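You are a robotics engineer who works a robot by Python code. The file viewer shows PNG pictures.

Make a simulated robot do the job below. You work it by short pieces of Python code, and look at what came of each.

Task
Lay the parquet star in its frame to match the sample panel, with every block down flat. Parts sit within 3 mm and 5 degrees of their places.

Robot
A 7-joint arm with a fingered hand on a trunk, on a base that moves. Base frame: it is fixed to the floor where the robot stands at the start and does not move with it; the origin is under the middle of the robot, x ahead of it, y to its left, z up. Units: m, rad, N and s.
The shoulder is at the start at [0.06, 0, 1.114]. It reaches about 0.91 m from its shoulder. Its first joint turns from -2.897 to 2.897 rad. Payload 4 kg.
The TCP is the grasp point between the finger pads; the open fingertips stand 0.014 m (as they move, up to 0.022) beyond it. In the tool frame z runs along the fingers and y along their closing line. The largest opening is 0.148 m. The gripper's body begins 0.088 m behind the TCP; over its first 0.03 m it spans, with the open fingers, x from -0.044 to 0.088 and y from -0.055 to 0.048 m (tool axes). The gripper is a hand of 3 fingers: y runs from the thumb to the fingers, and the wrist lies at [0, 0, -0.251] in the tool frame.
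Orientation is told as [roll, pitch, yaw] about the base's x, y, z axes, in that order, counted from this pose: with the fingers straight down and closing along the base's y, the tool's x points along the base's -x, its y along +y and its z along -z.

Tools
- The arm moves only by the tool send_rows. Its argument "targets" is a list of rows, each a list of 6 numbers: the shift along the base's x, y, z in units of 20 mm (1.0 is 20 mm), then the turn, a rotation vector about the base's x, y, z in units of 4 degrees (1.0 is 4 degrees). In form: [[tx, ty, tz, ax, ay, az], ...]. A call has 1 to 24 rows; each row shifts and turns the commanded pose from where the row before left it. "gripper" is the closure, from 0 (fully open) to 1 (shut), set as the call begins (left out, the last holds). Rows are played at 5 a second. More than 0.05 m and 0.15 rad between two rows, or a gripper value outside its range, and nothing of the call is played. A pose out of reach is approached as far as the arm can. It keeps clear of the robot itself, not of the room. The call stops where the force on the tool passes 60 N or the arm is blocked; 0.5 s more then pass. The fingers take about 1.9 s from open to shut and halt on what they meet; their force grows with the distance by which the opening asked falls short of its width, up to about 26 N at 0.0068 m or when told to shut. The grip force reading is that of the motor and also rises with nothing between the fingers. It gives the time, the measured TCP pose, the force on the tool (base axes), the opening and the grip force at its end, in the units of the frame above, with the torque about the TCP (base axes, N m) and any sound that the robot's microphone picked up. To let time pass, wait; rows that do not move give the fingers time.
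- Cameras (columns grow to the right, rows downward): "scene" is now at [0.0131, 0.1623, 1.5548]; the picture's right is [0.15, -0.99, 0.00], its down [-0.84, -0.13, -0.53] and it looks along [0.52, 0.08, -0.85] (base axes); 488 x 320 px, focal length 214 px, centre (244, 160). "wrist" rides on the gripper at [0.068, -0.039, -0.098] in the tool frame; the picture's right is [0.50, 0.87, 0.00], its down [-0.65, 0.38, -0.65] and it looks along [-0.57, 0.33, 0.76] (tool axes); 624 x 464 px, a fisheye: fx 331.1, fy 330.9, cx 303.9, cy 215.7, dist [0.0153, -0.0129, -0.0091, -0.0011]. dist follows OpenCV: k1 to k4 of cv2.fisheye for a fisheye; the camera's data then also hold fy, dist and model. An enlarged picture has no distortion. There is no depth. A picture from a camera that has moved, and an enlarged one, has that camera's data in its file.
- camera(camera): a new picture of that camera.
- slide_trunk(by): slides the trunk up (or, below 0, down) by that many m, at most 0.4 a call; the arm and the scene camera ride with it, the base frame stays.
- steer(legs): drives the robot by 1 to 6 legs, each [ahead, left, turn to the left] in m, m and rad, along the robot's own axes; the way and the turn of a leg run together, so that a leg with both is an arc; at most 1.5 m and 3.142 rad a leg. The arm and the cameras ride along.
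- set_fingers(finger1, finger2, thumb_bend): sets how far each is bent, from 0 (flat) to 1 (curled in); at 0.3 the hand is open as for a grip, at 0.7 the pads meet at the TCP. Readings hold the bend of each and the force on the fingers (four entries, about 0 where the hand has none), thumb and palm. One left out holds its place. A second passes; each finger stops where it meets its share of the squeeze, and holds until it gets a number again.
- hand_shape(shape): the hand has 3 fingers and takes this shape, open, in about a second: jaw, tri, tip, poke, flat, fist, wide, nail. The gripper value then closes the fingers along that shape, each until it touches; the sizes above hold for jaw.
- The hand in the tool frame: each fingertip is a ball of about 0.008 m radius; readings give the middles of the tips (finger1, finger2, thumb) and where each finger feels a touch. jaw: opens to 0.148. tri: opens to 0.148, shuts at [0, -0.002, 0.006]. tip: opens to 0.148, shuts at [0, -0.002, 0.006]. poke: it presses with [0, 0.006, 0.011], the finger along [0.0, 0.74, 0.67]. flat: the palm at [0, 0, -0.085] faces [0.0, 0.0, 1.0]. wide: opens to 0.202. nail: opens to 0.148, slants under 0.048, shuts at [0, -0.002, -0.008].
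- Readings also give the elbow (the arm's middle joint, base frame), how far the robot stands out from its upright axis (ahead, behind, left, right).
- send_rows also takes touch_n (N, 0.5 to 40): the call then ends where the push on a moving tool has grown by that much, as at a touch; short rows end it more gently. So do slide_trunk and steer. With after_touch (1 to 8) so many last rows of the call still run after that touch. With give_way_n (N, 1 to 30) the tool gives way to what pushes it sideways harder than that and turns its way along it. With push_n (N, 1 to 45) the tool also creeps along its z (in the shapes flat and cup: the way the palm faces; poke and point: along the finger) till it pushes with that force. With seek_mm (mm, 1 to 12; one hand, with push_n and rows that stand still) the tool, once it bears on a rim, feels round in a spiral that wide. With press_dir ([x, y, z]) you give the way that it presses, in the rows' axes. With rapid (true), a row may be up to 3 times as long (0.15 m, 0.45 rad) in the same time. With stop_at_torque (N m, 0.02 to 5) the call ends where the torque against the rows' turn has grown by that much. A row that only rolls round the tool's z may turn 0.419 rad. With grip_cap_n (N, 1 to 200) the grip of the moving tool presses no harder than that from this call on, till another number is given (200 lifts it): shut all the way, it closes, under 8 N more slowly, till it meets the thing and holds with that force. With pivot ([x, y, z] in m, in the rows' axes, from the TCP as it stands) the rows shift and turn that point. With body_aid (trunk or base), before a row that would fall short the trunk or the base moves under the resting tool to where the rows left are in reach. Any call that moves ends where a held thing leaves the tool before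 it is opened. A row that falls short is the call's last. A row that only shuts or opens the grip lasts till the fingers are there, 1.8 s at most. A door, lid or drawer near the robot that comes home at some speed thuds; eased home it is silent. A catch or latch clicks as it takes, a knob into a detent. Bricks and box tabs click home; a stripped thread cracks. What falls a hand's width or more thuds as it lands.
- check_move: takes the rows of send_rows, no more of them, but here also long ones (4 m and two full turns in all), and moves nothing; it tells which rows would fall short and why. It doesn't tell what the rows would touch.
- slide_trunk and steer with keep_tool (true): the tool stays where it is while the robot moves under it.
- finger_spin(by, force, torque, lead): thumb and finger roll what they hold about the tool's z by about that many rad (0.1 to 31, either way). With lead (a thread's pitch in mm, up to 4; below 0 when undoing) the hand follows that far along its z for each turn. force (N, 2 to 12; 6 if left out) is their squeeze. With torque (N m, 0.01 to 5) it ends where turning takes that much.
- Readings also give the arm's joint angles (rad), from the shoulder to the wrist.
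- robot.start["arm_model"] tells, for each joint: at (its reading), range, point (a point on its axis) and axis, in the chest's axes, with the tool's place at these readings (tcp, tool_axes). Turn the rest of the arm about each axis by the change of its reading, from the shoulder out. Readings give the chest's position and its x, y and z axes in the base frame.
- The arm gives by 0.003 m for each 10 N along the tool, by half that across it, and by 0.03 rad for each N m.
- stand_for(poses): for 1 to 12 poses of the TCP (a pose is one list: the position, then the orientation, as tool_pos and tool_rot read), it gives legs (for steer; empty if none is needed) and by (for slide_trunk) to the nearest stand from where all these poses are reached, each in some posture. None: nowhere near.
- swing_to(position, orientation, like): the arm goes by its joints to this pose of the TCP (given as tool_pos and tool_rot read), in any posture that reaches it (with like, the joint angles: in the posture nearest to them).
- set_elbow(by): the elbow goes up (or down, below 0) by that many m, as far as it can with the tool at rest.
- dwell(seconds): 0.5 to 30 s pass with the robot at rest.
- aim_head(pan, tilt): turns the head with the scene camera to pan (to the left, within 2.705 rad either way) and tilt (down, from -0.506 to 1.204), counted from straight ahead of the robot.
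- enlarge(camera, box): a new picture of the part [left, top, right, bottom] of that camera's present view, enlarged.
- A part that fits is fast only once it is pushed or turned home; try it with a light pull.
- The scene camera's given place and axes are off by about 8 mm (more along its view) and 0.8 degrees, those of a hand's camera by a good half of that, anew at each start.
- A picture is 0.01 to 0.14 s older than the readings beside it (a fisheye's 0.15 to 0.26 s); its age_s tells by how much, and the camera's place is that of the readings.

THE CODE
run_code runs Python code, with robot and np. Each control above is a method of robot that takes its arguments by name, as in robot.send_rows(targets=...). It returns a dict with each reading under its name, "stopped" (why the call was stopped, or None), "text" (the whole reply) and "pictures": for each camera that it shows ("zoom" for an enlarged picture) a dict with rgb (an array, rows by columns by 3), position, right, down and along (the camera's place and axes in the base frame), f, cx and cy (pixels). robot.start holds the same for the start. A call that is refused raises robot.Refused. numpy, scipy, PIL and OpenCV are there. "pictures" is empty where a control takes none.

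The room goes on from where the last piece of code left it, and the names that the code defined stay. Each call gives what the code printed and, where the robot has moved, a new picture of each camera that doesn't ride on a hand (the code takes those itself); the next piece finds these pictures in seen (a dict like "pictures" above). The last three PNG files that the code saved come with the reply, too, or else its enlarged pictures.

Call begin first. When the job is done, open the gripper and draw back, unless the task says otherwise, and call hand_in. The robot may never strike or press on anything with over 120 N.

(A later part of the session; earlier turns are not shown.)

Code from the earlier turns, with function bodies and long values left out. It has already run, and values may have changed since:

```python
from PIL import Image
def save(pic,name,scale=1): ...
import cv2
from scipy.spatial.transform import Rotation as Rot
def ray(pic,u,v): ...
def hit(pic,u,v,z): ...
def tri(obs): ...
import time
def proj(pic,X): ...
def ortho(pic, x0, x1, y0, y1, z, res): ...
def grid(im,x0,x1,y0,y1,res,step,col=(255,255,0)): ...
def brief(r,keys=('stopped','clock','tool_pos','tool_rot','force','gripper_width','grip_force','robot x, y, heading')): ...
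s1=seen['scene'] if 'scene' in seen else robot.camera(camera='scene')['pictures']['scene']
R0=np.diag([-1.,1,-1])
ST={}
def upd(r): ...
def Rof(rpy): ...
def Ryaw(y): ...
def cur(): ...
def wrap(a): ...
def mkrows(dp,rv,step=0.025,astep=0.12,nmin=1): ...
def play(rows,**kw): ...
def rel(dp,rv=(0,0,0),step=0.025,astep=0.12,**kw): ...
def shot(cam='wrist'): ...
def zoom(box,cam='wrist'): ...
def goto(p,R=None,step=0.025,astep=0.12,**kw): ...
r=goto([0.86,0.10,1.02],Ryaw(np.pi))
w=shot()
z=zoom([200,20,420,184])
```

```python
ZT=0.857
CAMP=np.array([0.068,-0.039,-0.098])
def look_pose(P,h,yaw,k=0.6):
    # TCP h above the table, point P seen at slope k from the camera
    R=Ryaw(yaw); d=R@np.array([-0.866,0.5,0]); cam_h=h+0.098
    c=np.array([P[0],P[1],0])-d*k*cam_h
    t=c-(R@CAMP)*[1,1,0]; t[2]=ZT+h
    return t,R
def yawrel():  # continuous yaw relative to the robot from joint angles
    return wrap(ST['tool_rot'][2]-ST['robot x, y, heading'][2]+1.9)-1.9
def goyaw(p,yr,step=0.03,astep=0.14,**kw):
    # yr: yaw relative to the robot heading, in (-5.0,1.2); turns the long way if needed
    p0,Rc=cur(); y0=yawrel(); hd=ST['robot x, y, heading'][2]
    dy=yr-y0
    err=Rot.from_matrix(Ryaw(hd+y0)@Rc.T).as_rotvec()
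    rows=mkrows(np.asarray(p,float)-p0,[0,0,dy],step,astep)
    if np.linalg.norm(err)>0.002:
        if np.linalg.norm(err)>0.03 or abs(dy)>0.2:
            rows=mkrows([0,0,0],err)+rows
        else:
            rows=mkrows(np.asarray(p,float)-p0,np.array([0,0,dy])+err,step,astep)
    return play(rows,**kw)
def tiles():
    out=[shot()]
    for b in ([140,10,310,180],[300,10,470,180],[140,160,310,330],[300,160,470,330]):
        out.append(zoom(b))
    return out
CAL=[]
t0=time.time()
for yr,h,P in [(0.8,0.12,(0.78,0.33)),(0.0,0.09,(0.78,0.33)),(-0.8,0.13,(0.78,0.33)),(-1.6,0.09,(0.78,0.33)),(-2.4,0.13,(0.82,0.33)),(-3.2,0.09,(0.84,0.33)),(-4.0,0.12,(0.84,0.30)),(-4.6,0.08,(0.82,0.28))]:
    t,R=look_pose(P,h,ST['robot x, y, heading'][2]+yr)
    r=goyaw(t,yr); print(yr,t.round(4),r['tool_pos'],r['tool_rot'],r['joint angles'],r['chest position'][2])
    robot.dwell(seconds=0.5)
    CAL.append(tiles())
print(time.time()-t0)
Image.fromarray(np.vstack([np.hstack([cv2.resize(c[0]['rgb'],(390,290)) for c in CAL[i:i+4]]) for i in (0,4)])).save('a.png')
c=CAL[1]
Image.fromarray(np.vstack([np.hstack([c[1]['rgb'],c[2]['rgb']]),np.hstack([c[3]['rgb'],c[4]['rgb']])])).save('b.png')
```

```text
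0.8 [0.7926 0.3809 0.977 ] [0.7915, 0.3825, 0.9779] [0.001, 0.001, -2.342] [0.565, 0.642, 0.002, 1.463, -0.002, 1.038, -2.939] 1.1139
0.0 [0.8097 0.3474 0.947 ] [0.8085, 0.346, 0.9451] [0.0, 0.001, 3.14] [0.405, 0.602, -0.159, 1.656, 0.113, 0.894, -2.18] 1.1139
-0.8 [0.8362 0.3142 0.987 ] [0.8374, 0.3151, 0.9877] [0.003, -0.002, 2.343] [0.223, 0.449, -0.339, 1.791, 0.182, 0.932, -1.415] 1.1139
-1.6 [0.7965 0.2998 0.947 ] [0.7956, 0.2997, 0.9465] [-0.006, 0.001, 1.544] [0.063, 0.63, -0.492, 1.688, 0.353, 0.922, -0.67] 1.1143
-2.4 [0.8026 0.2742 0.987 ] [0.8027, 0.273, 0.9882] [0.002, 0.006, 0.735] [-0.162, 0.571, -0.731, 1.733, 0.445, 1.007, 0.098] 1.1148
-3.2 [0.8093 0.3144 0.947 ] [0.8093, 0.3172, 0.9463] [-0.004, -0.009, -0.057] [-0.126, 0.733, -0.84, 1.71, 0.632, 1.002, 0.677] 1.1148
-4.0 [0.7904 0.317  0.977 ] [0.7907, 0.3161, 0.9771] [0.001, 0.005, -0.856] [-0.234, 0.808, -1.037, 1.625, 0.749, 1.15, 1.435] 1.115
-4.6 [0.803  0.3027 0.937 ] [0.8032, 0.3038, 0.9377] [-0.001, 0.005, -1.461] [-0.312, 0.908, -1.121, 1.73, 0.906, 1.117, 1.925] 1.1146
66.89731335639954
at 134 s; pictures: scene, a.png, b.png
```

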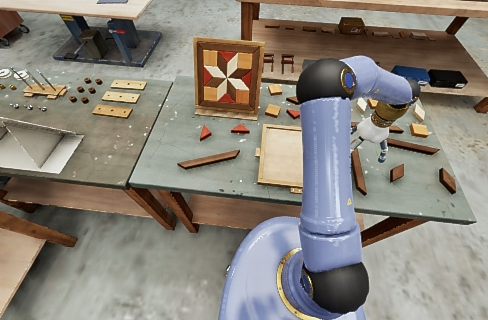

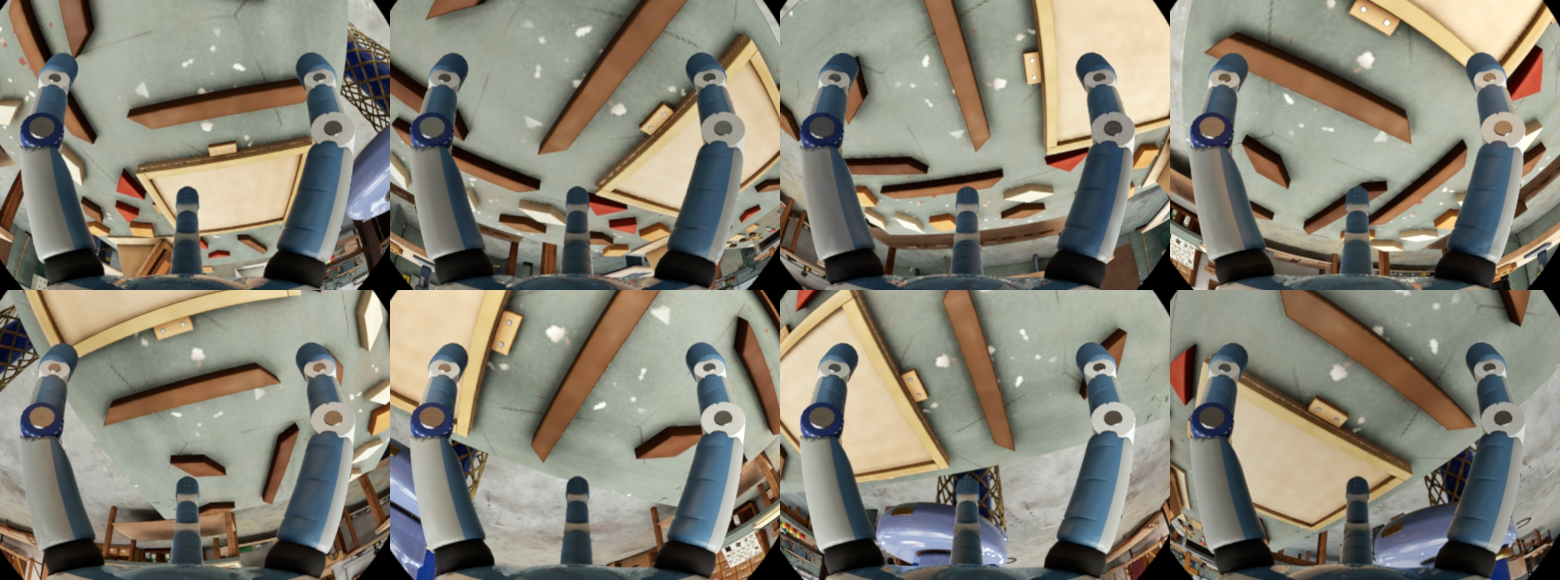

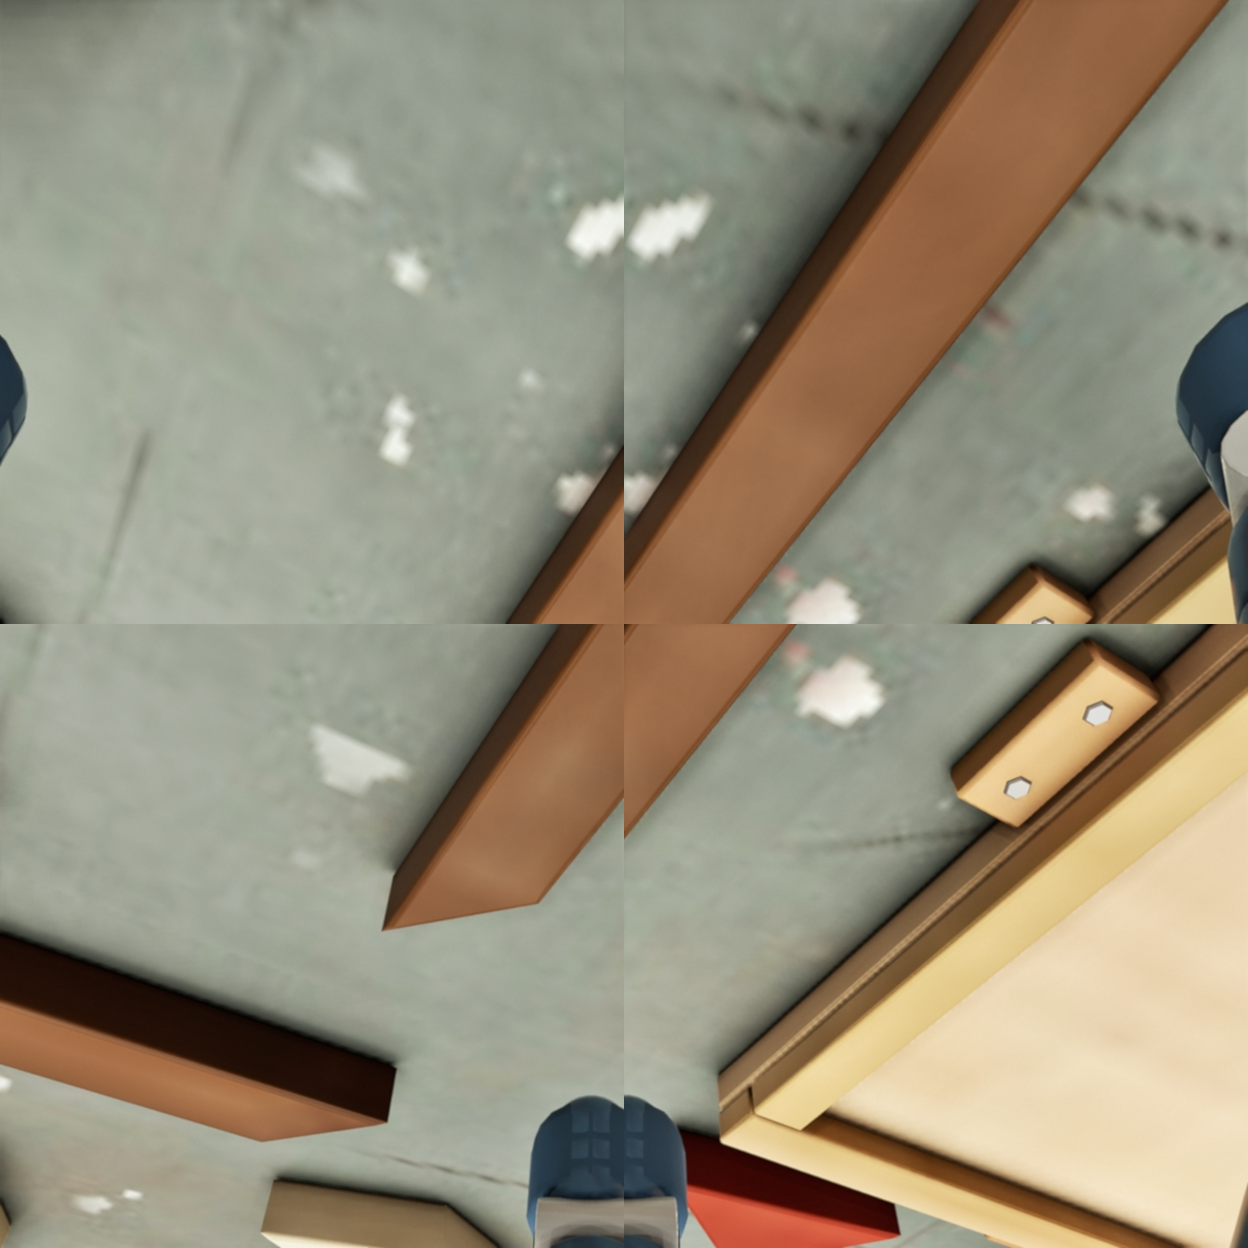

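```python
def ortho_multi(pics,x0,x1,y0,y1,z,res,fix=lambda p:p):
    xs=x1-res*np.arange(int(round((x1-x0)/res)));ys=y1-res*np.arange(int(round((y1-y0)/res)))
    X,Y=np.meshgrid(xs,ys,indexing='ij');P=np.stack([X,Y,np.full_like(X,z)],-1)
    out=np.zeros(X.shape+(3,),np.uint8)
    for pic in pics:
        uv,zz=proj(fix(pic),P);H,W=pic['rgb'].shape[:2]
        ok=(zz>0.02)&(uv[...,0]>1)&(uv[...,0]<W-2)&(uv[...,1]>1)&(uv[...,1]<H-2)
        uv=uv-0.5
        o=cv2.remap(np.ascontiguousarray(pic['rgb']).astype(np.uint8),uv[...,0].astype(np.float32),uv[...,1].astype(np.float32),cv2.INTER_LINEAR)
        out[ok]=o[ok]
    return out
os_=[grid(ortho_multi(c,0.66,0.96,0.2,0.5,ZT,0.0008),0.66,0.96,0.2,0.5,0.0008,0.05) for c in CAL]
Image.fromarray(np.vstack([np.hstack(os_[:4]),np.hstack(os_[4:])])).save('a.png')
for c in CAL[:3]:
    p=c[0]; print((p['tR'].T@(p['position']-p['tp'])).round(4),(p['tR'].T@np.array([p['right'],p['down'],p['along']]).T).T.round(4).tolist())
print([(p['f'],p['cx'],p['cy']) for p in CAL[0]])
```

```text
[ 0.0693 -0.0404 -0.0991] [[0.5008, 0.8656, -0.0001], [-0.6551, 0.3789, -0.6536], [-0.5656, 0.3274, 0.7569]]
[ 0.0692 -0.0395 -0.0976] [[0.5033, 0.8642, 0.0005], [-0.6534, 0.3809, -0.6542], [-0.5654, 0.3288, 0.7564]]
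[ 0.0685 -0.038  -0.0999] [[0.5027, 0.8645, 0.002], [-0.6549, 0.3823, -0.6518], [-0.5643, 0.3264, 0.7583]]
[(331.1, 303.9, 215.7), (909.3, 589.7, 722.1), (906.4, 26.5, 721.8), (1071.9, 603.2, 200.5), (1068.6, 12.7, 200.6)]
at 134 s; pictures: a.png
```

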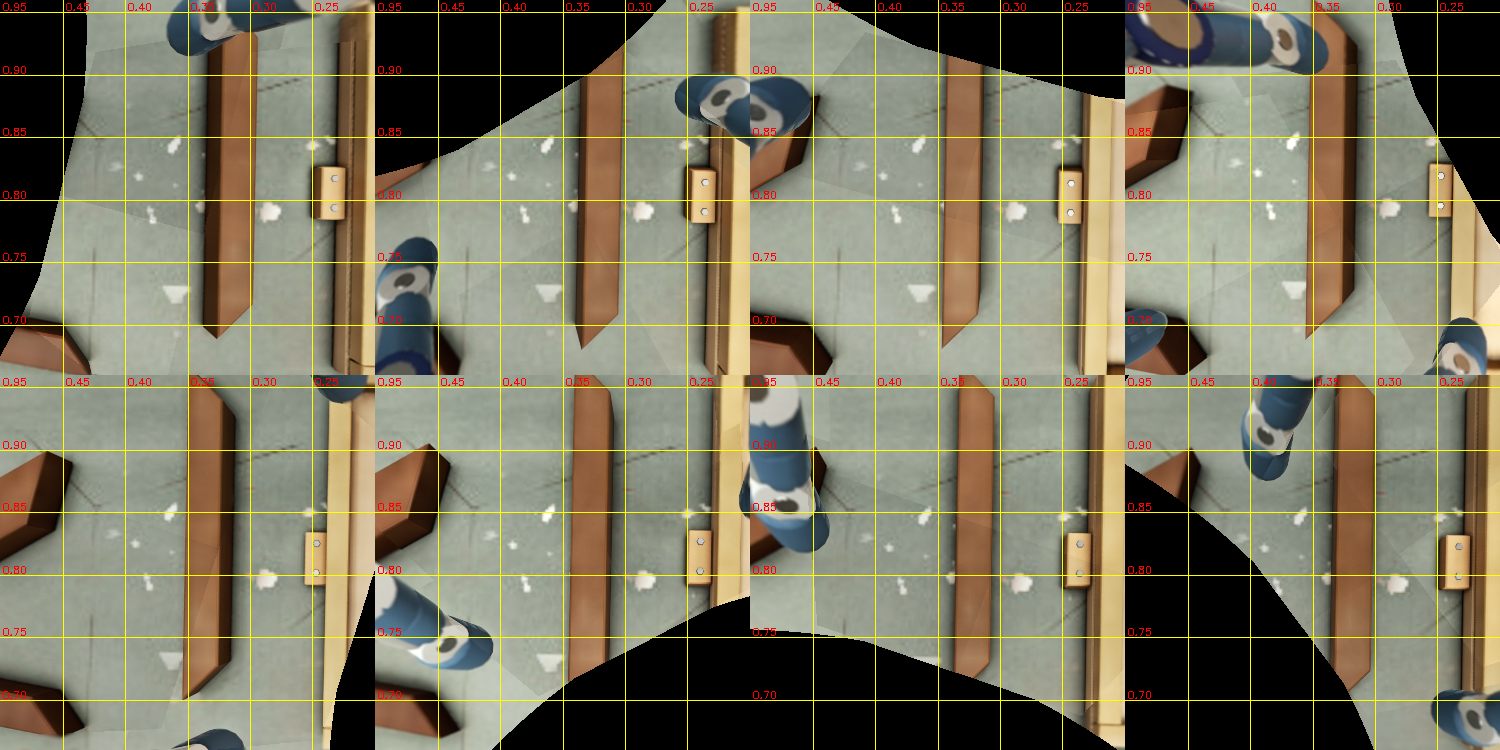

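```python
from scipy.optimize import least_squares
from scipy import ndimage as ndi
feats=[(0.843,0.362),(0.790,0.378),(0.790,0.283),(0.725,0.360),(0.826,0.405),(0.819,0.389),(0.843,0.265),(0.802,0.367)]
def blob(pic,c,half,z,fix=lambda p:p,res=0.0002):
    o=ortho_multi([pic],c[0]-half,c[0]+half,c[1]-half,c[1]+half,z,res,fix).astype(float)
    return o
ref=CAL[2]
def getpatch(view,c,half,z,res=0.0002,fix=lambda p:p):
    best=None
    for pic in view[1:]+view[:1]:
        cs=np.array([[c[0]+a*half,c[1]+b*half,z] for a in(-1,1) for b in(-1,1)])
        uv,zz=proj(fix(pic),cs);H,W=pic['rgb'].shape[:2]
        if (uv>2).all() and (uv[:,0]<W-2).all() and (uv[:,1]<H-2).all():
            return pic,blob(pic,c,half,z,fix,res)
    return None,None
def match(tpl,img):
    a=cv2.GaussianBlur(img.mean(-1).astype(np.float32),(0,0),2);b=cv2.GaussianBlur(tpl.mean(-1).astype(np.float32),(0,0),2)
    m=cv2.matchTemplate(a,b,cv2.TM_CCOEFF_NORMED);i,j=np.unravel_index(m.argmax(),m.shape)
    if i in(0,m.shape[0]-1) or j in(0,m.shape[1]-1): return None,0
    di=0.5*(m[i-1,j]-m[i+1,j])/(m[i-1,j]-2*m[i,j]+m[i+1,j]);dj=0.5*(m[i,j-1]-m[i,j+1])/(m[i,j-1]-2*m[i,j]+m[i,j+1])
    return np.array([i+di-(m.shape[0]-1)/2,j+dj-(m.shape[1]-1)/2]),m[i,j]
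def collect(views,feats,z,fix=lambda p:p,srch=0.009):
    obs=[]
    for k,c in enumerate(feats):
        h=0.012 if k in(2,3) else 0.008 if k in (0,1,4) else 0.005
        _,tpl=getpatch(ref,c,h,z,fix=fix)
        if tpl is None: continue
        for vi,v in enumerate(views):
            pic,img=getpatch(v,c,h+srch,z,fix=fix)
            if pic is None: continue
            d,sc=match(tpl,img)
            if d is None or sc<0.85: continue
            P=np.array([c[0]-d[0]*0.0002,c[1]-d[1]*0.0002,z]); uv,_=proj(fix(pic),P)
            obs.append((vi,k,pic,uv,sc))
    return obs
obs=collect(CAL,feats,ZT)
CT=np.array([[0.5,0.866,0],[-0.6545,0.378,-0.6547],[-0.567,0.3273,0.7559]]) # cam axes in the tool frame (rows)
def fixwith(pic,d):
    A=np.array([pic['right'],pic['down'],pic['along']]); U,_,V=np.linalg.svd(A);A=U@V
    q=dict(pic); Rt=A.T@CT  # tool->world
    q['position']=pic['position']+Rt@d[3:6]
    A2=Rot.from_rotvec(d[:3]).as_matrix()@A
    q['right'],q['down'],q['along']=A2
    return q
def ba(obs,nv,sp=1e-5,sr=1e-5,x0=None):
    nf=len(feats)
    def unpack(x): return np.r_[x[:5],0],x[5],x[6:6+2*nf].reshape(-1,2),x[6+2*nf:].reshape(-1,6)
    def res(x):
        d,z,F,E=unpack(x);out=[]
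        for vi,k,pic,uv,sc in obs:
            q=fixwith(pic,d);P=np.r_[F[k],z]
            c=q['position'];P=c+Rot.from_rotvec(E[vi,3:]).apply(P-c)+E[vi,:3]
            p,zz=proj(q,P);out+=list((p-uv)/pic['f']*np.linalg.norm(P-c)/0.0001)
        return np.r_[out,E[:,:3].ravel()/sp,E[:,3:].ravel()/sr,(F-np.array(feats)).ravel()/0.05]
    x=np.r_[np.zeros(5),ZT,np.array(feats).ravel(),np.zeros(6*nv)]
    s=least_squares(res,x,x_scale=1e-3,loss='soft_l1',f_scale=2)
    return unpack(s.x),s.fun[:2*len(obs)]*0.1
(d,z,F,E),rs=ba(obs,len(CAL))
print(len(obs),d.round(5),z,rs.std())
for vi in range(len(CAL)):
    m=np.array([o[0]==vi for o in obs]);print(vi,m.sum(),rs.reshape(-1,2)[m].mean(0).round(2),rs.reshape(-1,2)[m].std(0).round(2))
```

```text
55 [-0.00188 -0.00901 -0.00672  0.00077 -0.00107  0.     ] 0.8577733955020265 0.4836532547143862
0 8 [0.22 0.04] [0.24 0.19]
1 8 [-0.34  0.19] [0.3  0.12]
2 8 [-0.23 -0.4 ] [0.11 0.18]
3 7 [ 0.04 -0.28] [0.22 0.44]
4 7 [ 1.03 -0.29] [0.26 0.55]
5 7 [ 0.35 -0.04] [0.15 0.15]
6 7 [-0.49  0.69] [0.35 0.17]
7 3 [ 0.01 -0.15] [0.31 0.17]
at 134 s; pictures: none, as the robot has not moved
```

```python
(d,z,F,E),rs=ba(obs,len(CAL),sp=0.0004,sr=0.0012)
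print(d.round(5),z,rs.std()); print((E*1000).round(2))
DCAM=d.copy(); ZT=z
def fx(p): return fixwith(p,DCAM)
def zoom_at(P,half,pic=None):
    pic=pic or shot()
    uv,_=proj(fx(pic),P); u,v=uv
    u=np.clip(u,half,623-half);v=np.clip(v,half,463-half)
    return zoom([u-half,v-half,u+half,v+half])
r=upd(robot.set_elbow(by=0.1)); print(r['joint angles'],r['elbow'])
yr=-3.9
t,R=look_pose((0.93,0.32),0.045,ST['robot x, y, heading'][2]+yr,k=0.75)
r=goyaw(t,yr); print(t,r['tool_pos'],r['joint angles'])
w=shot(); save(w,'w.png')
z=zoom_at([0.935,0.325,0.87],55,w); save(z,'z.png',1.5)
```

```text
[ 7.62e-03 -2.30e-03  1.40e-04  3.12e-03 -3.00e-05  0.00e+00] 0.8597759151139451 0.14379124518933878
[[-0.05  0.13  0.29  0.17  0.99  0.87]
 [ 0.35 -0.53 -1.1   0.05 -0.02  1.38]
 [-0.27 -0.23  0.59  0.13  0.68  0.19]
 [-0.1   0.32 -0.44  0.05  1.64 -0.1 ]
 [ 1.05  0.17 -0.02 -0.15  0.34 -2.32]
 [-0.01 -0.17 -0.25 -0.9   0.27 -0.2 ]
 [-0.64  0.17  0.31  0.02  0.31  0.22]
 [-0.04  0.06  0.28  0.27 -0.01 -0.47]]
[0.229, 0.588, -0.274, 1.73, 0.195, 0.848, 2.435] [1.0309, 0.1589, 1.3751]
[0.90188517 0.32651049 0.90477592] [0.9027, 0.3242, 0.9041] [0.504, 0.476, -0.105, 2.044, 0.08, 0.627, 1.665]
at 137 s; pictures: scene, w.png, z.png
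```

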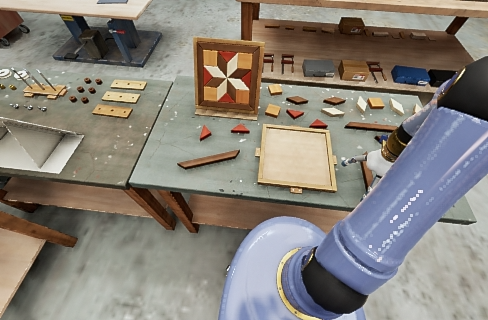

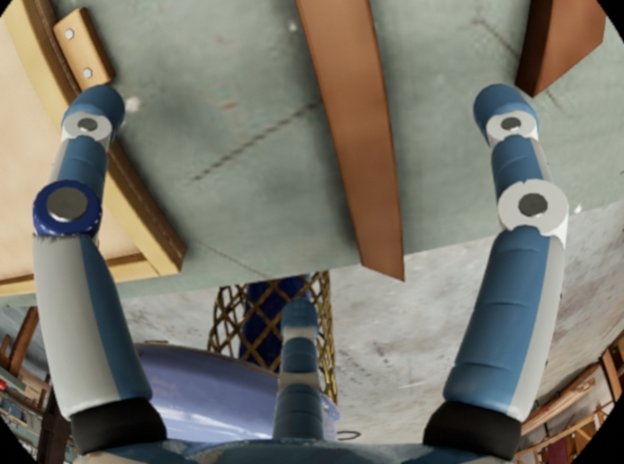

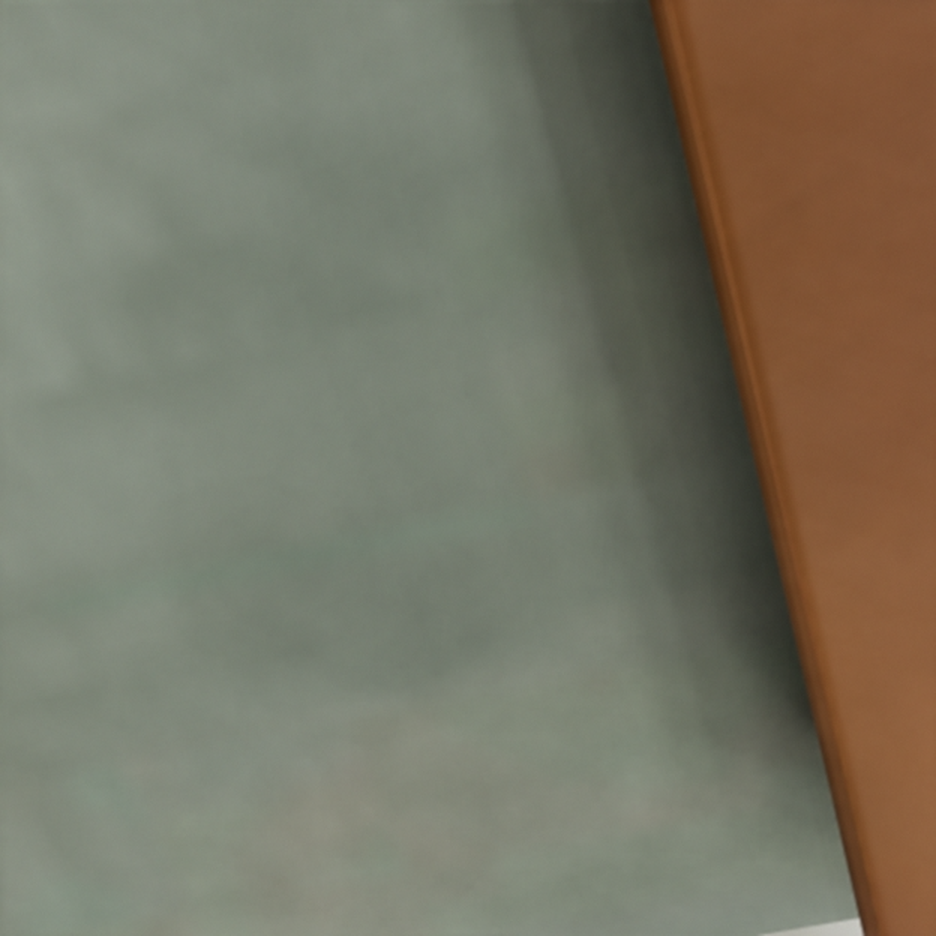

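```python
r=rel([0,0,0.05])
yr=-1.9
t,R=look_pose((0.85,0.47),0.05,ST['robot x, y, heading'][2]+yr,k=0.85)
r=goyaw(t+[0,0,0.04],yr); r=goyaw(t,yr); print(t,r['tool_pos'],r['joint angles'])
w=shot(); save(w,'w.png')
z=zoom_at([0.85,0.47,0.865],100,w); save(z,'z.png',1.5)
z=zoom_at([0.885,0.452,0.865],45,w); save(z,'z2.png',1.5)
```

```text
[0.85935265 0.42352365 0.90977592] [0.8608, 0.4233, 0.9112] [0.916, 0.684, 0.295, 1.662, -0.255, 0.836, -0.188]
at 142 s; pictures: scene, w.png, z.png, z2.png
```

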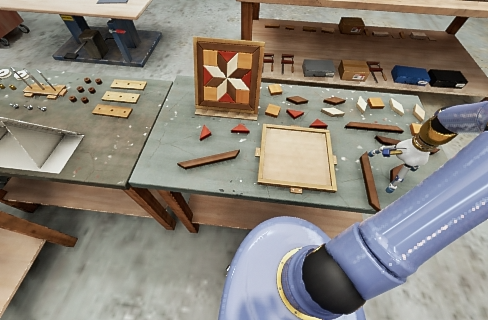

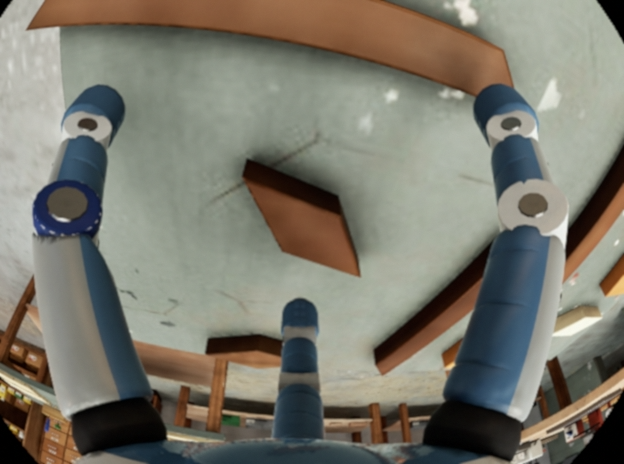

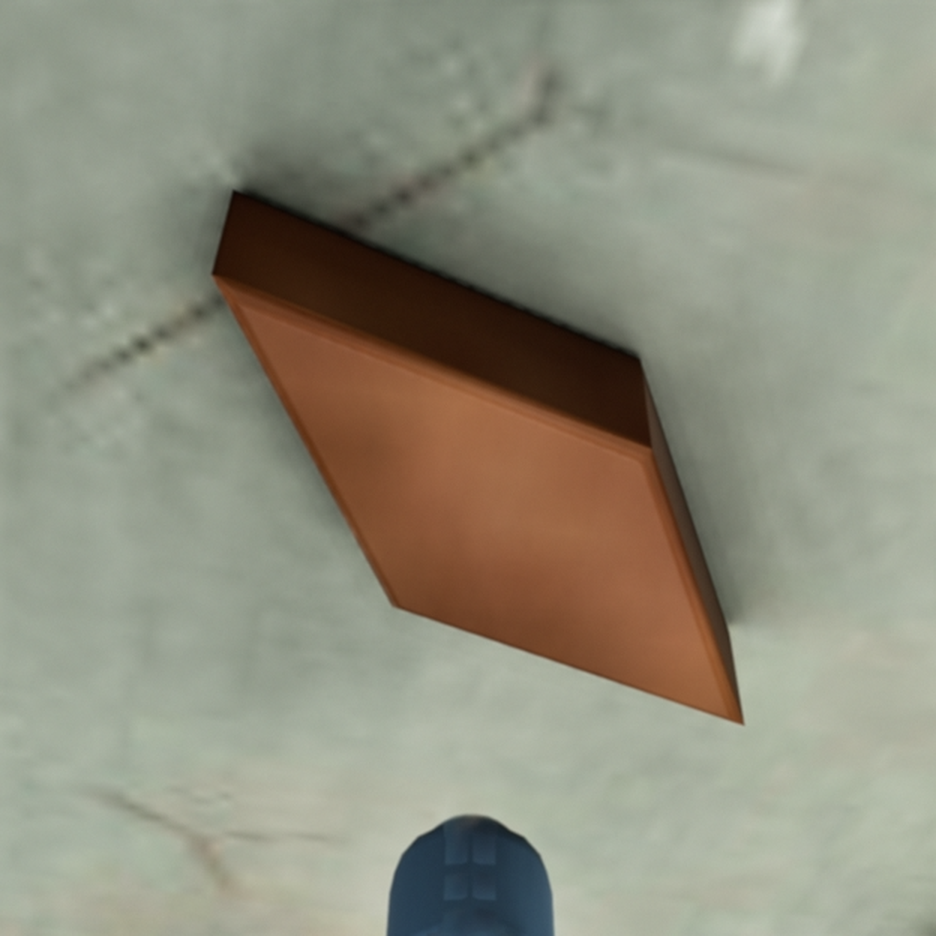

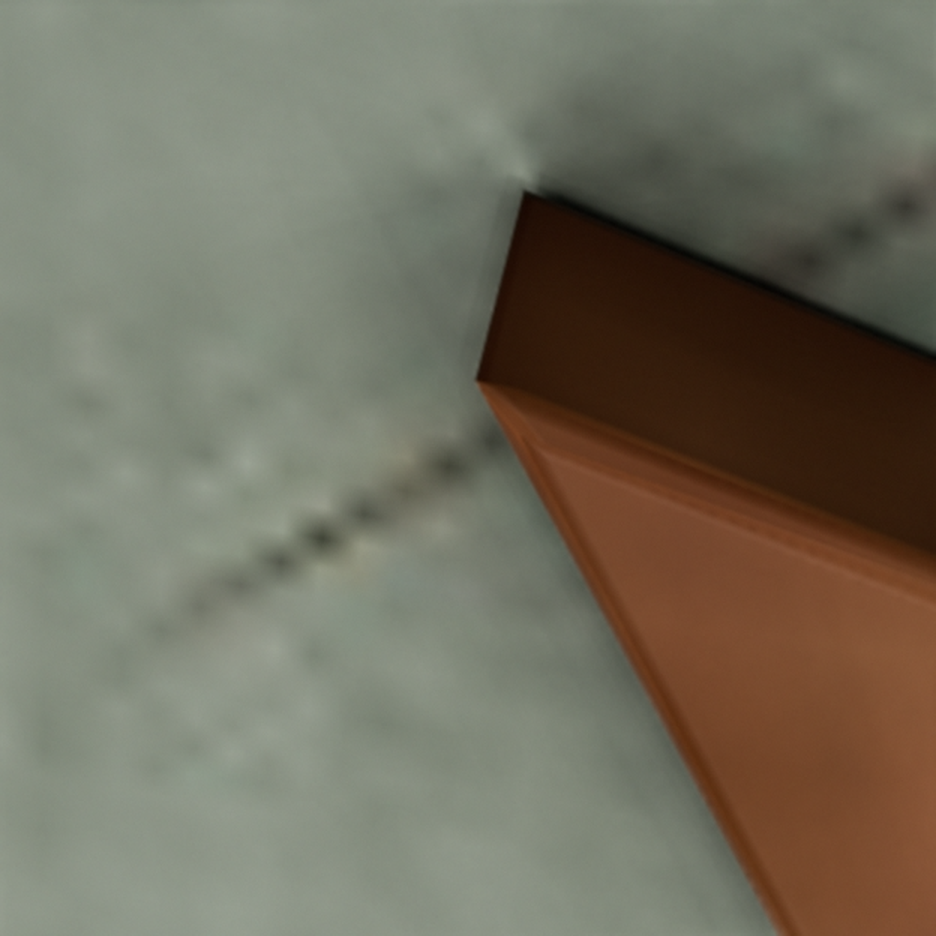

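```python
zr=zoom_at([0.85,0.47,0.865],100,w)
q=fx(zr)
b=[hit(q,u/1.5,v/1.5,ZT) for u,v in [(234,190),(640,357)]]
for bb,(u,v) in zip(b,[(213,273),(650,449)]):
    hs=np.arange(0.005,0.03,0.0001); e=[np.linalg.norm(proj(q,bb+[0,0,h])[0]-np.array([u,v])/1.5) for h in hs]; print('h',hs[np.argmin(e)],min(e))
h1=hs[np.argmin(e)]
c=np.array([hit(q,u/1.5,v/1.5,ZT+h1) for u,v in [(213,273),(650,449),(744,725),(394,605)]]);print(c.round(4)); print([np.linalg.norm(c[i]-c[(i+1)%4]).round(4) for i in range(4)],np.linalg.norm(c[0]-c[2]),np.linalg.norm(c[1]-c[3]))
RV=[[w,zr]]
r=rel([0,0,0.06])
FV=[]
hd=ST['robot x, y, heading'][2]
for yr,h,P,k in [(-1.9,0.20,(0.82,0.09),0.65),(-3.0,0.22,(0.82,0.09),0.6),(-4.3,0.20,(0.82,0.09),0.6),(-0.9,0.20,(0.82,0.09),0.6),(0.3,0.22,(0.82,0.09),0.65)]:
    t,R=look_pose(P,h,hd+yr,k); print(t)
    if not FV: goyaw([*ST['tool_pos'][:2],t[2]],yawrel())
    r=goyaw(t,yr); print(r['joint angles'])
    FV.append(tiles())
Image.fromarray(np.vstack([np.hstack([c[0]['rgb'] for c in FV[0:3]]),np.hstack([c[0]['rgb'] for c in FV[2:5]])])).save('a.png')
```

```text
h 0.017300000000000034 0.22183489919542118
h 0.018000000000000033 1.2079517419122145
[[0.8847 0.4363 0.8778]
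 [0.831  0.4516 0.8778]
 [0.8033 0.5005 0.8778]
 [0.857  0.4851 0.8778]]
[np.float64(0.0558), np.float64(0.0561), np.float64(0.0559), np.float64(0.0561)] 0.10362388875835038 0.042414850079717376
[ 0.84243017 -0.02310356  1.05977592]
[0.267, 0.271, 0.665, 1.848, -0.187, 1.086, 0.794]
[0.73165822 0.02049527 1.07977592]
[0.087, 0.511, 0.368, 1.393, -0.185, 1.267, 1.723]
[0.73905471 0.14940829 1.05977592]
[0.154, 0.478, 0.077, 1.47, -0.035, 1.197, 2.651]
[0.91343902 0.05324902 1.05977592]
[0.398, -0.024, 0.538, 2.145, 0.016, 1.011, -0.546]
[0.90708359 0.1842277  1.07977592]
[0.552, 0.009, 0.304, 2.047, -0.005, 1.089, -2.122]
at 162 s; pictures: scene, a.png
```

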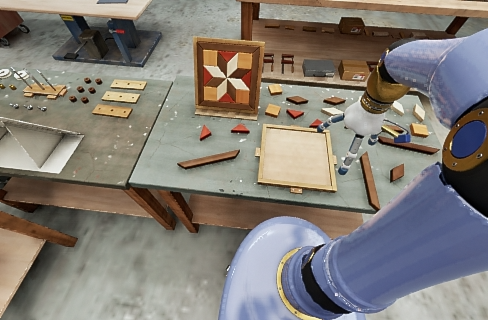

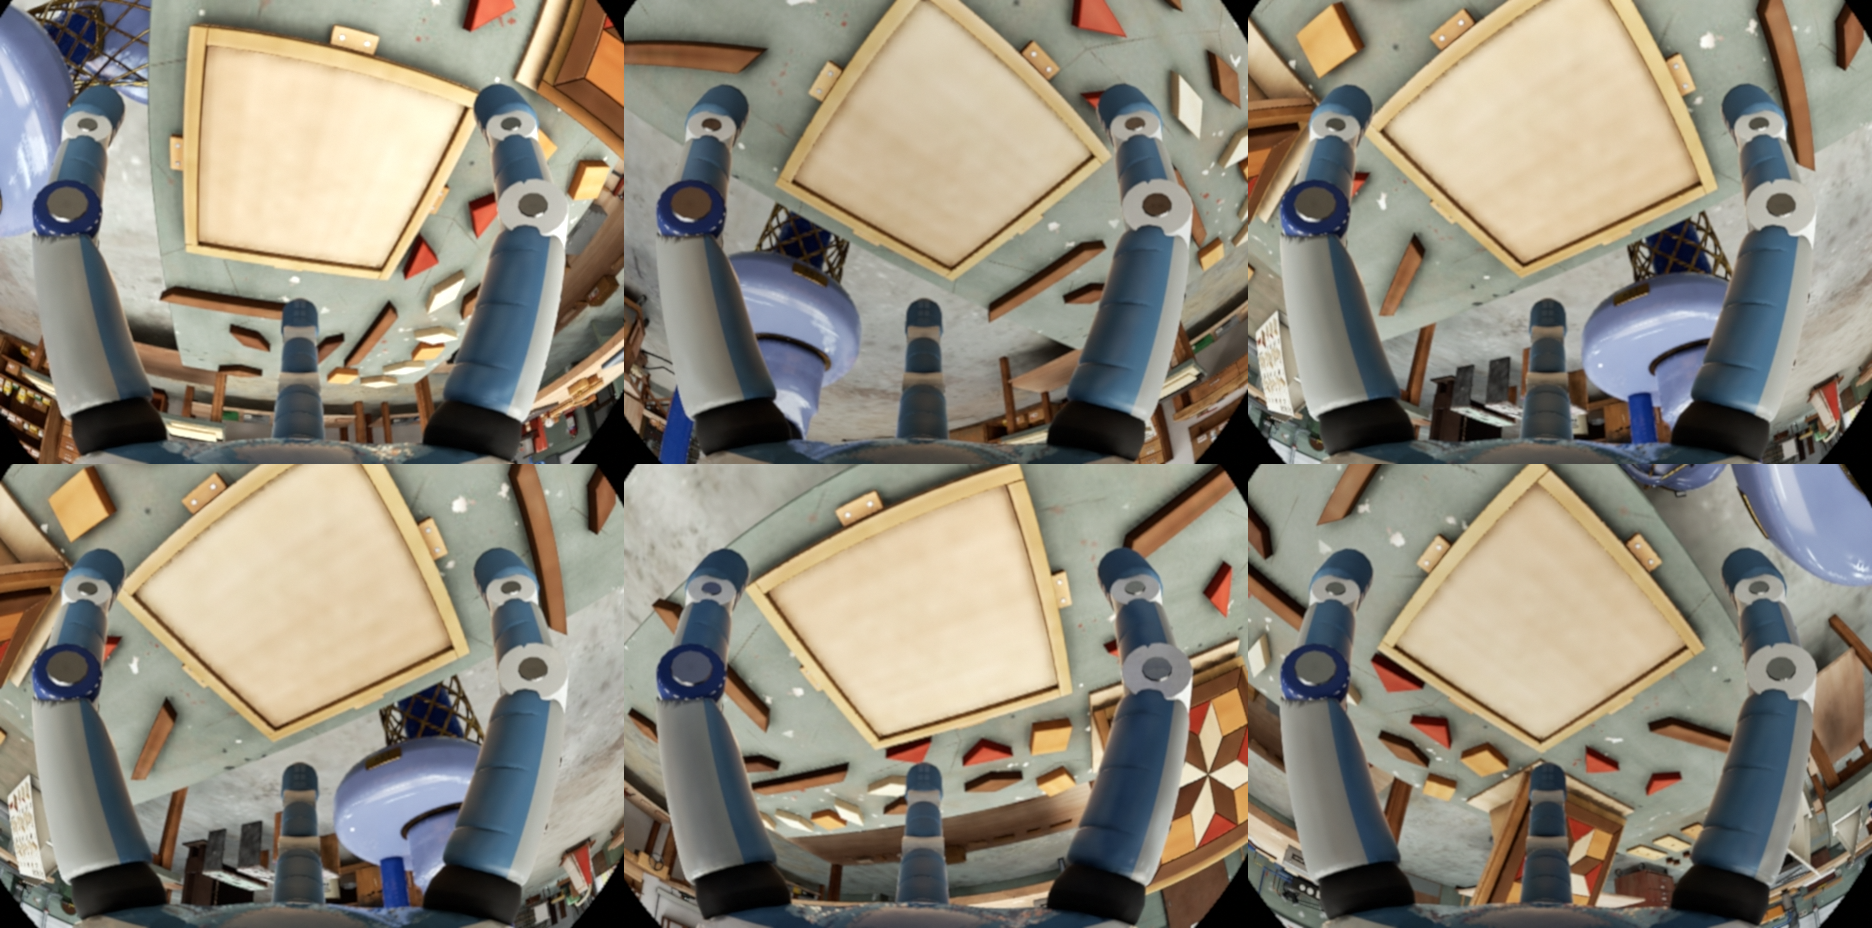

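```python
os_=[grid(ortho_multi(c,0.64,0.99,-0.09,0.26,0.88,0.0007,fx),0.64,0.99,-0.09,0.26,0.0007,0.05,(0,255,255)) for c in FV]
Image.fromarray(np.vstack([np.hstack(os_[:3]),np.hstack(os_[2:])])).save('a.png')
c=FV[0]
Image.fromarray(np.vstack([np.hstack([c[1]['rgb'],c[2]['rgb']]),np.hstack([c[3]['rgb'],c[4]['rgb']])])).save('b.png')
```

```text
at 162 s; pictures: a.png, b.png
```

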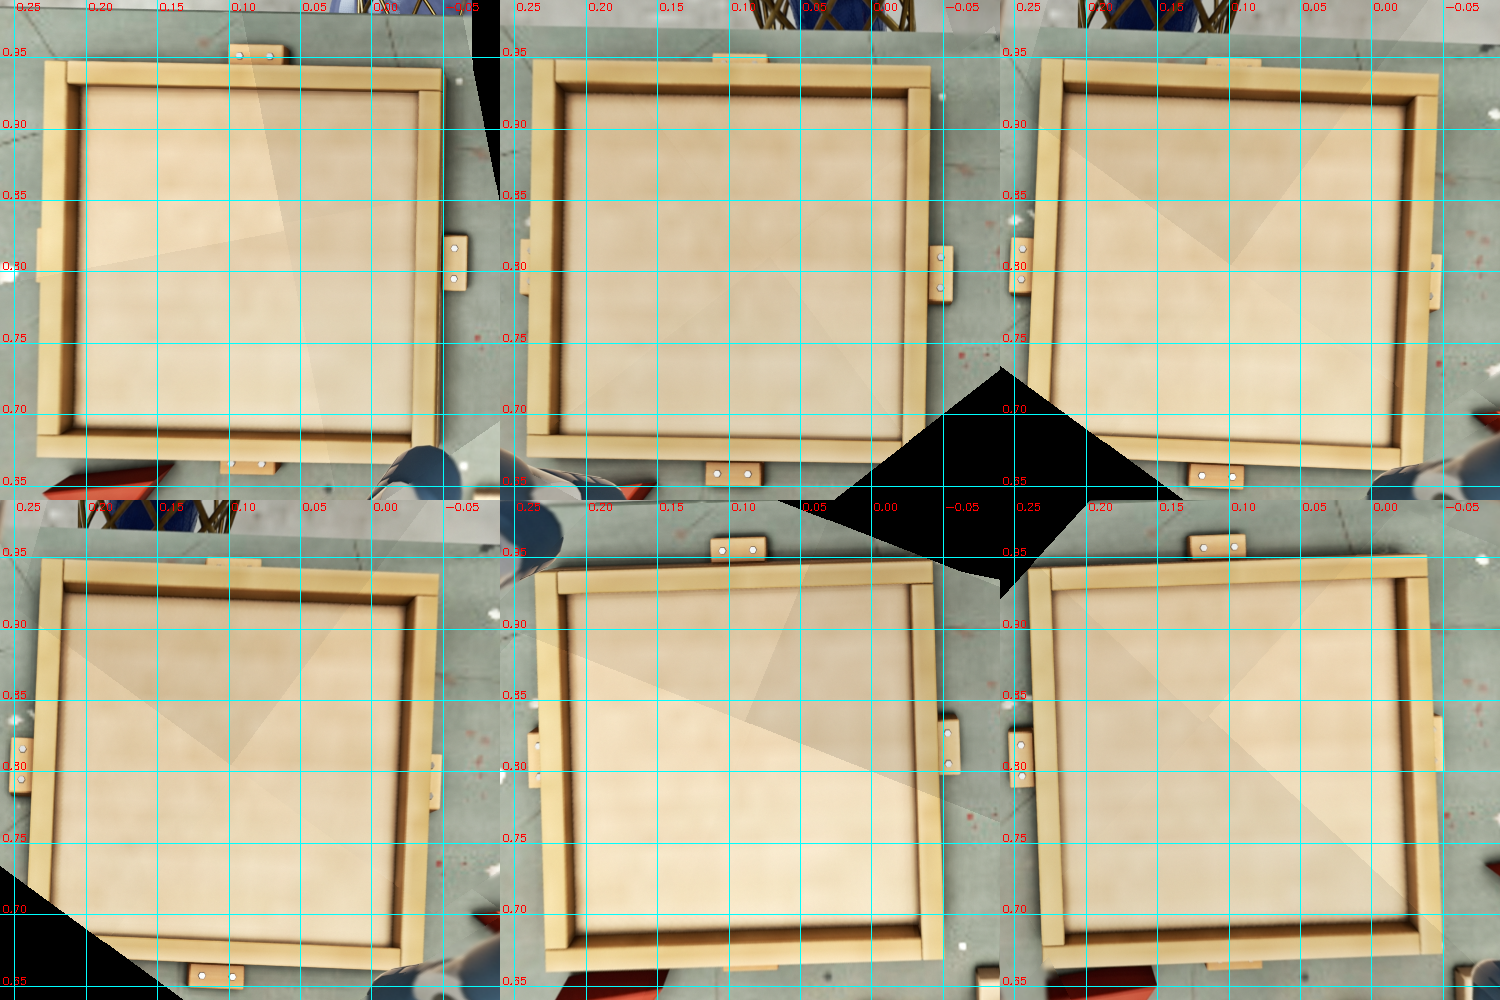

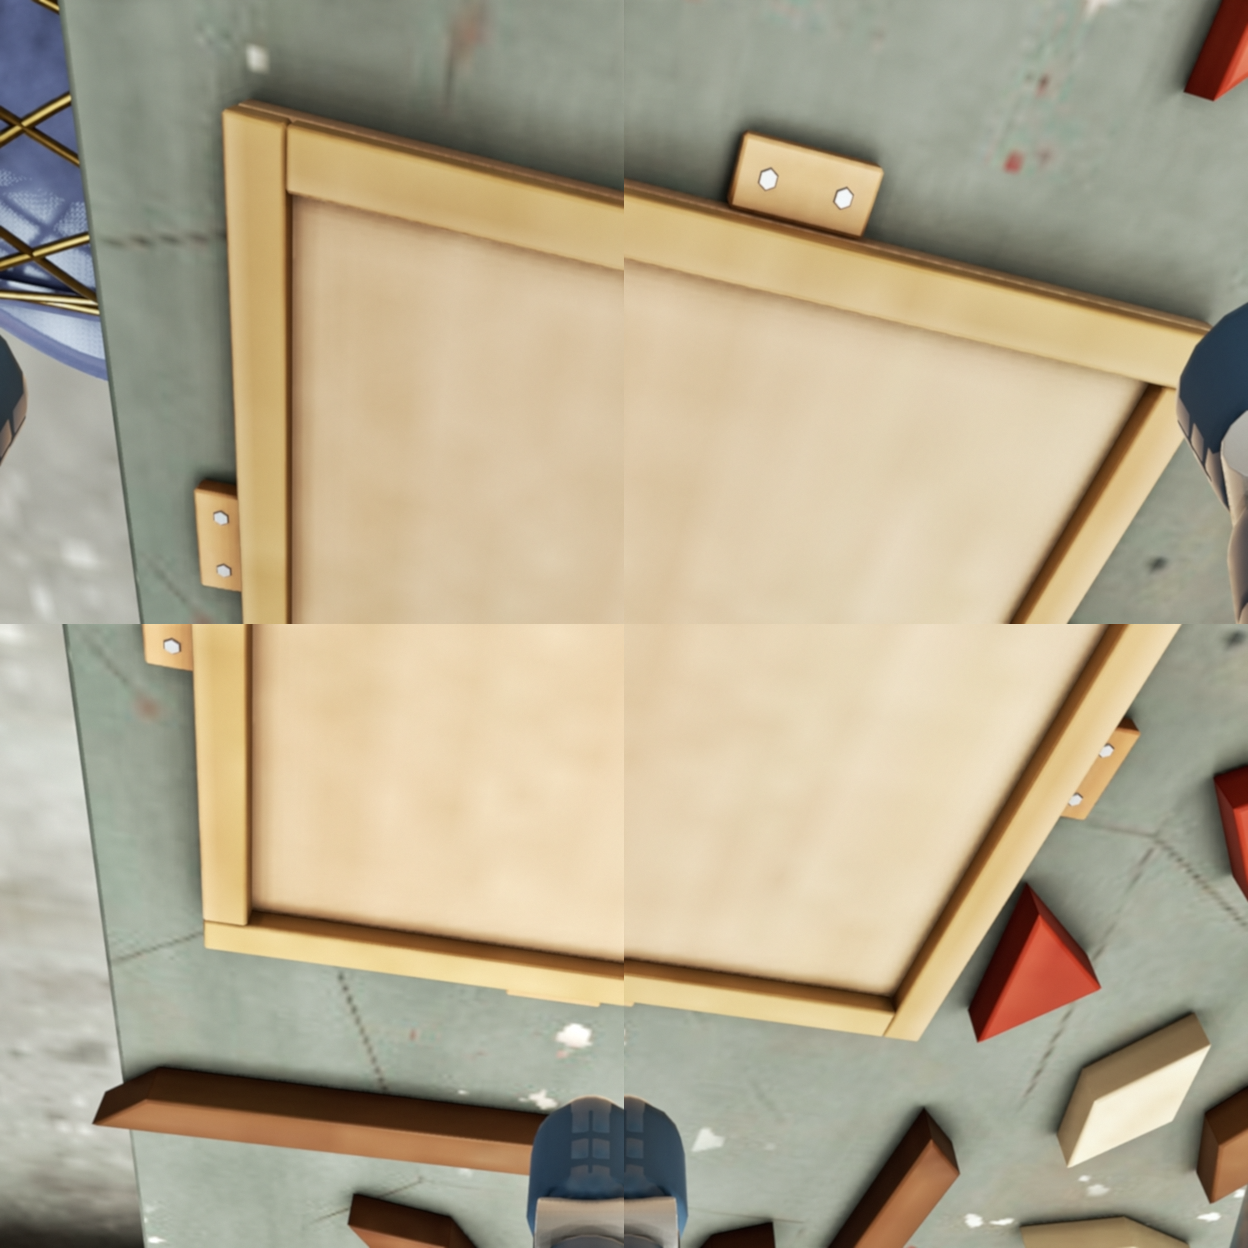

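```python
def settle(t=0.6): return upd(robot.dwell(seconds=t))
FV=[]
def tiltview(ax,ang):
    p0,Rc=cur(); a=Rc@np.array(ax,float); a/=np.linalg.norm(a)
    rel([0,0,0],a*ang); settle(); FV.append(tiles()); rel([0,0,0],-a*ang)
for yr,h,P,k,tl in [(0.3,0.22,(0.81,0.09),0.65,0),(-0.8,0.18,(0.81,0.09),0.7,0),(-1.6,0.18,(0.83,0.12),0.6,0),(-4.3,0.20,(0.82,0.11),0.6,0),(-4.8,0.16,(0.82,0.10),0.7,0)]:
    t,R=look_pose(P,h,hd+yr,k)
    if yr==-4.3: goyaw([0.82,0.14,1.08],-2.2); goyaw([0.82,0.14,1.08],-3.8)
    r=goyaw(t,yr); settle(); print(t.round(3),r['joint angles'])
    FV.append(tiles())
# tilted views: camera looking more steeply down
for yr,ang in [(-4.0,0.45),(-2.2,0.45),(-0.4,0.45)]:
    goyaw([0.82,0.12,1.07],yr)
    p0,Rc=cur(); a=Rc@np.array([0.5,0.866,0])
    dp=(Rc@np.array([-0.866,0.5,0]))*0.02
    rel(dp,a*ang); settle(); FV.append(tiles()); print(FV[-1][0]['along'],ST['joint angles']); rel(-dp,-a*ang)
os_=[grid(ortho_multi(c,0.64,0.99,-0.09,0.26,0.88,0.001,fx),0.64,0.99,-0.09,0.26,0.001,0.05,(0,255,255)) for c in FV]
Image.fromarray(np.vstack([np.hstack(os_[:4]),np.hstack(os_[4:])])).save('a.png')
```

```text
[0.897 0.184 1.08 ] [0.543, 0.031, 0.311, 2.032, -0.012, 1.079, -2.1]
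[0.922 0.058 1.04 ] [0.339, -0.005, 0.468, 2.208, 0.003, 0.944, -0.642]
[0.872 0.042 1.04 ] [0.243, 0.154, 0.442, 2.026, -0.089, 0.981, 0.271]
[0.739 0.169 1.06 ] [0.14, 0.487, 0.005, 1.457, -0.005, 1.203, 2.599]
[0.777 0.193 1.02 ] [0.112, 0.428, -0.11, 1.682, 0.061, 1.03, 2.981]
[ 0.2421 -0.0889 -0.9662] [0.0, -0.08, 0.073, 2.272, -0.321, 0.553, 2.745]
[ 0.023   0.2553 -0.9665] [0.574, 0.305, 0.267, 1.794, 0.396, 1.178, 0.131]
[-0.2575 -0.0368 -0.9656] [0.288, 0.665, 0.466, 1.274, -0.267, 1.717, -1.0]
at 194 s; pictures: scene, a.png
```

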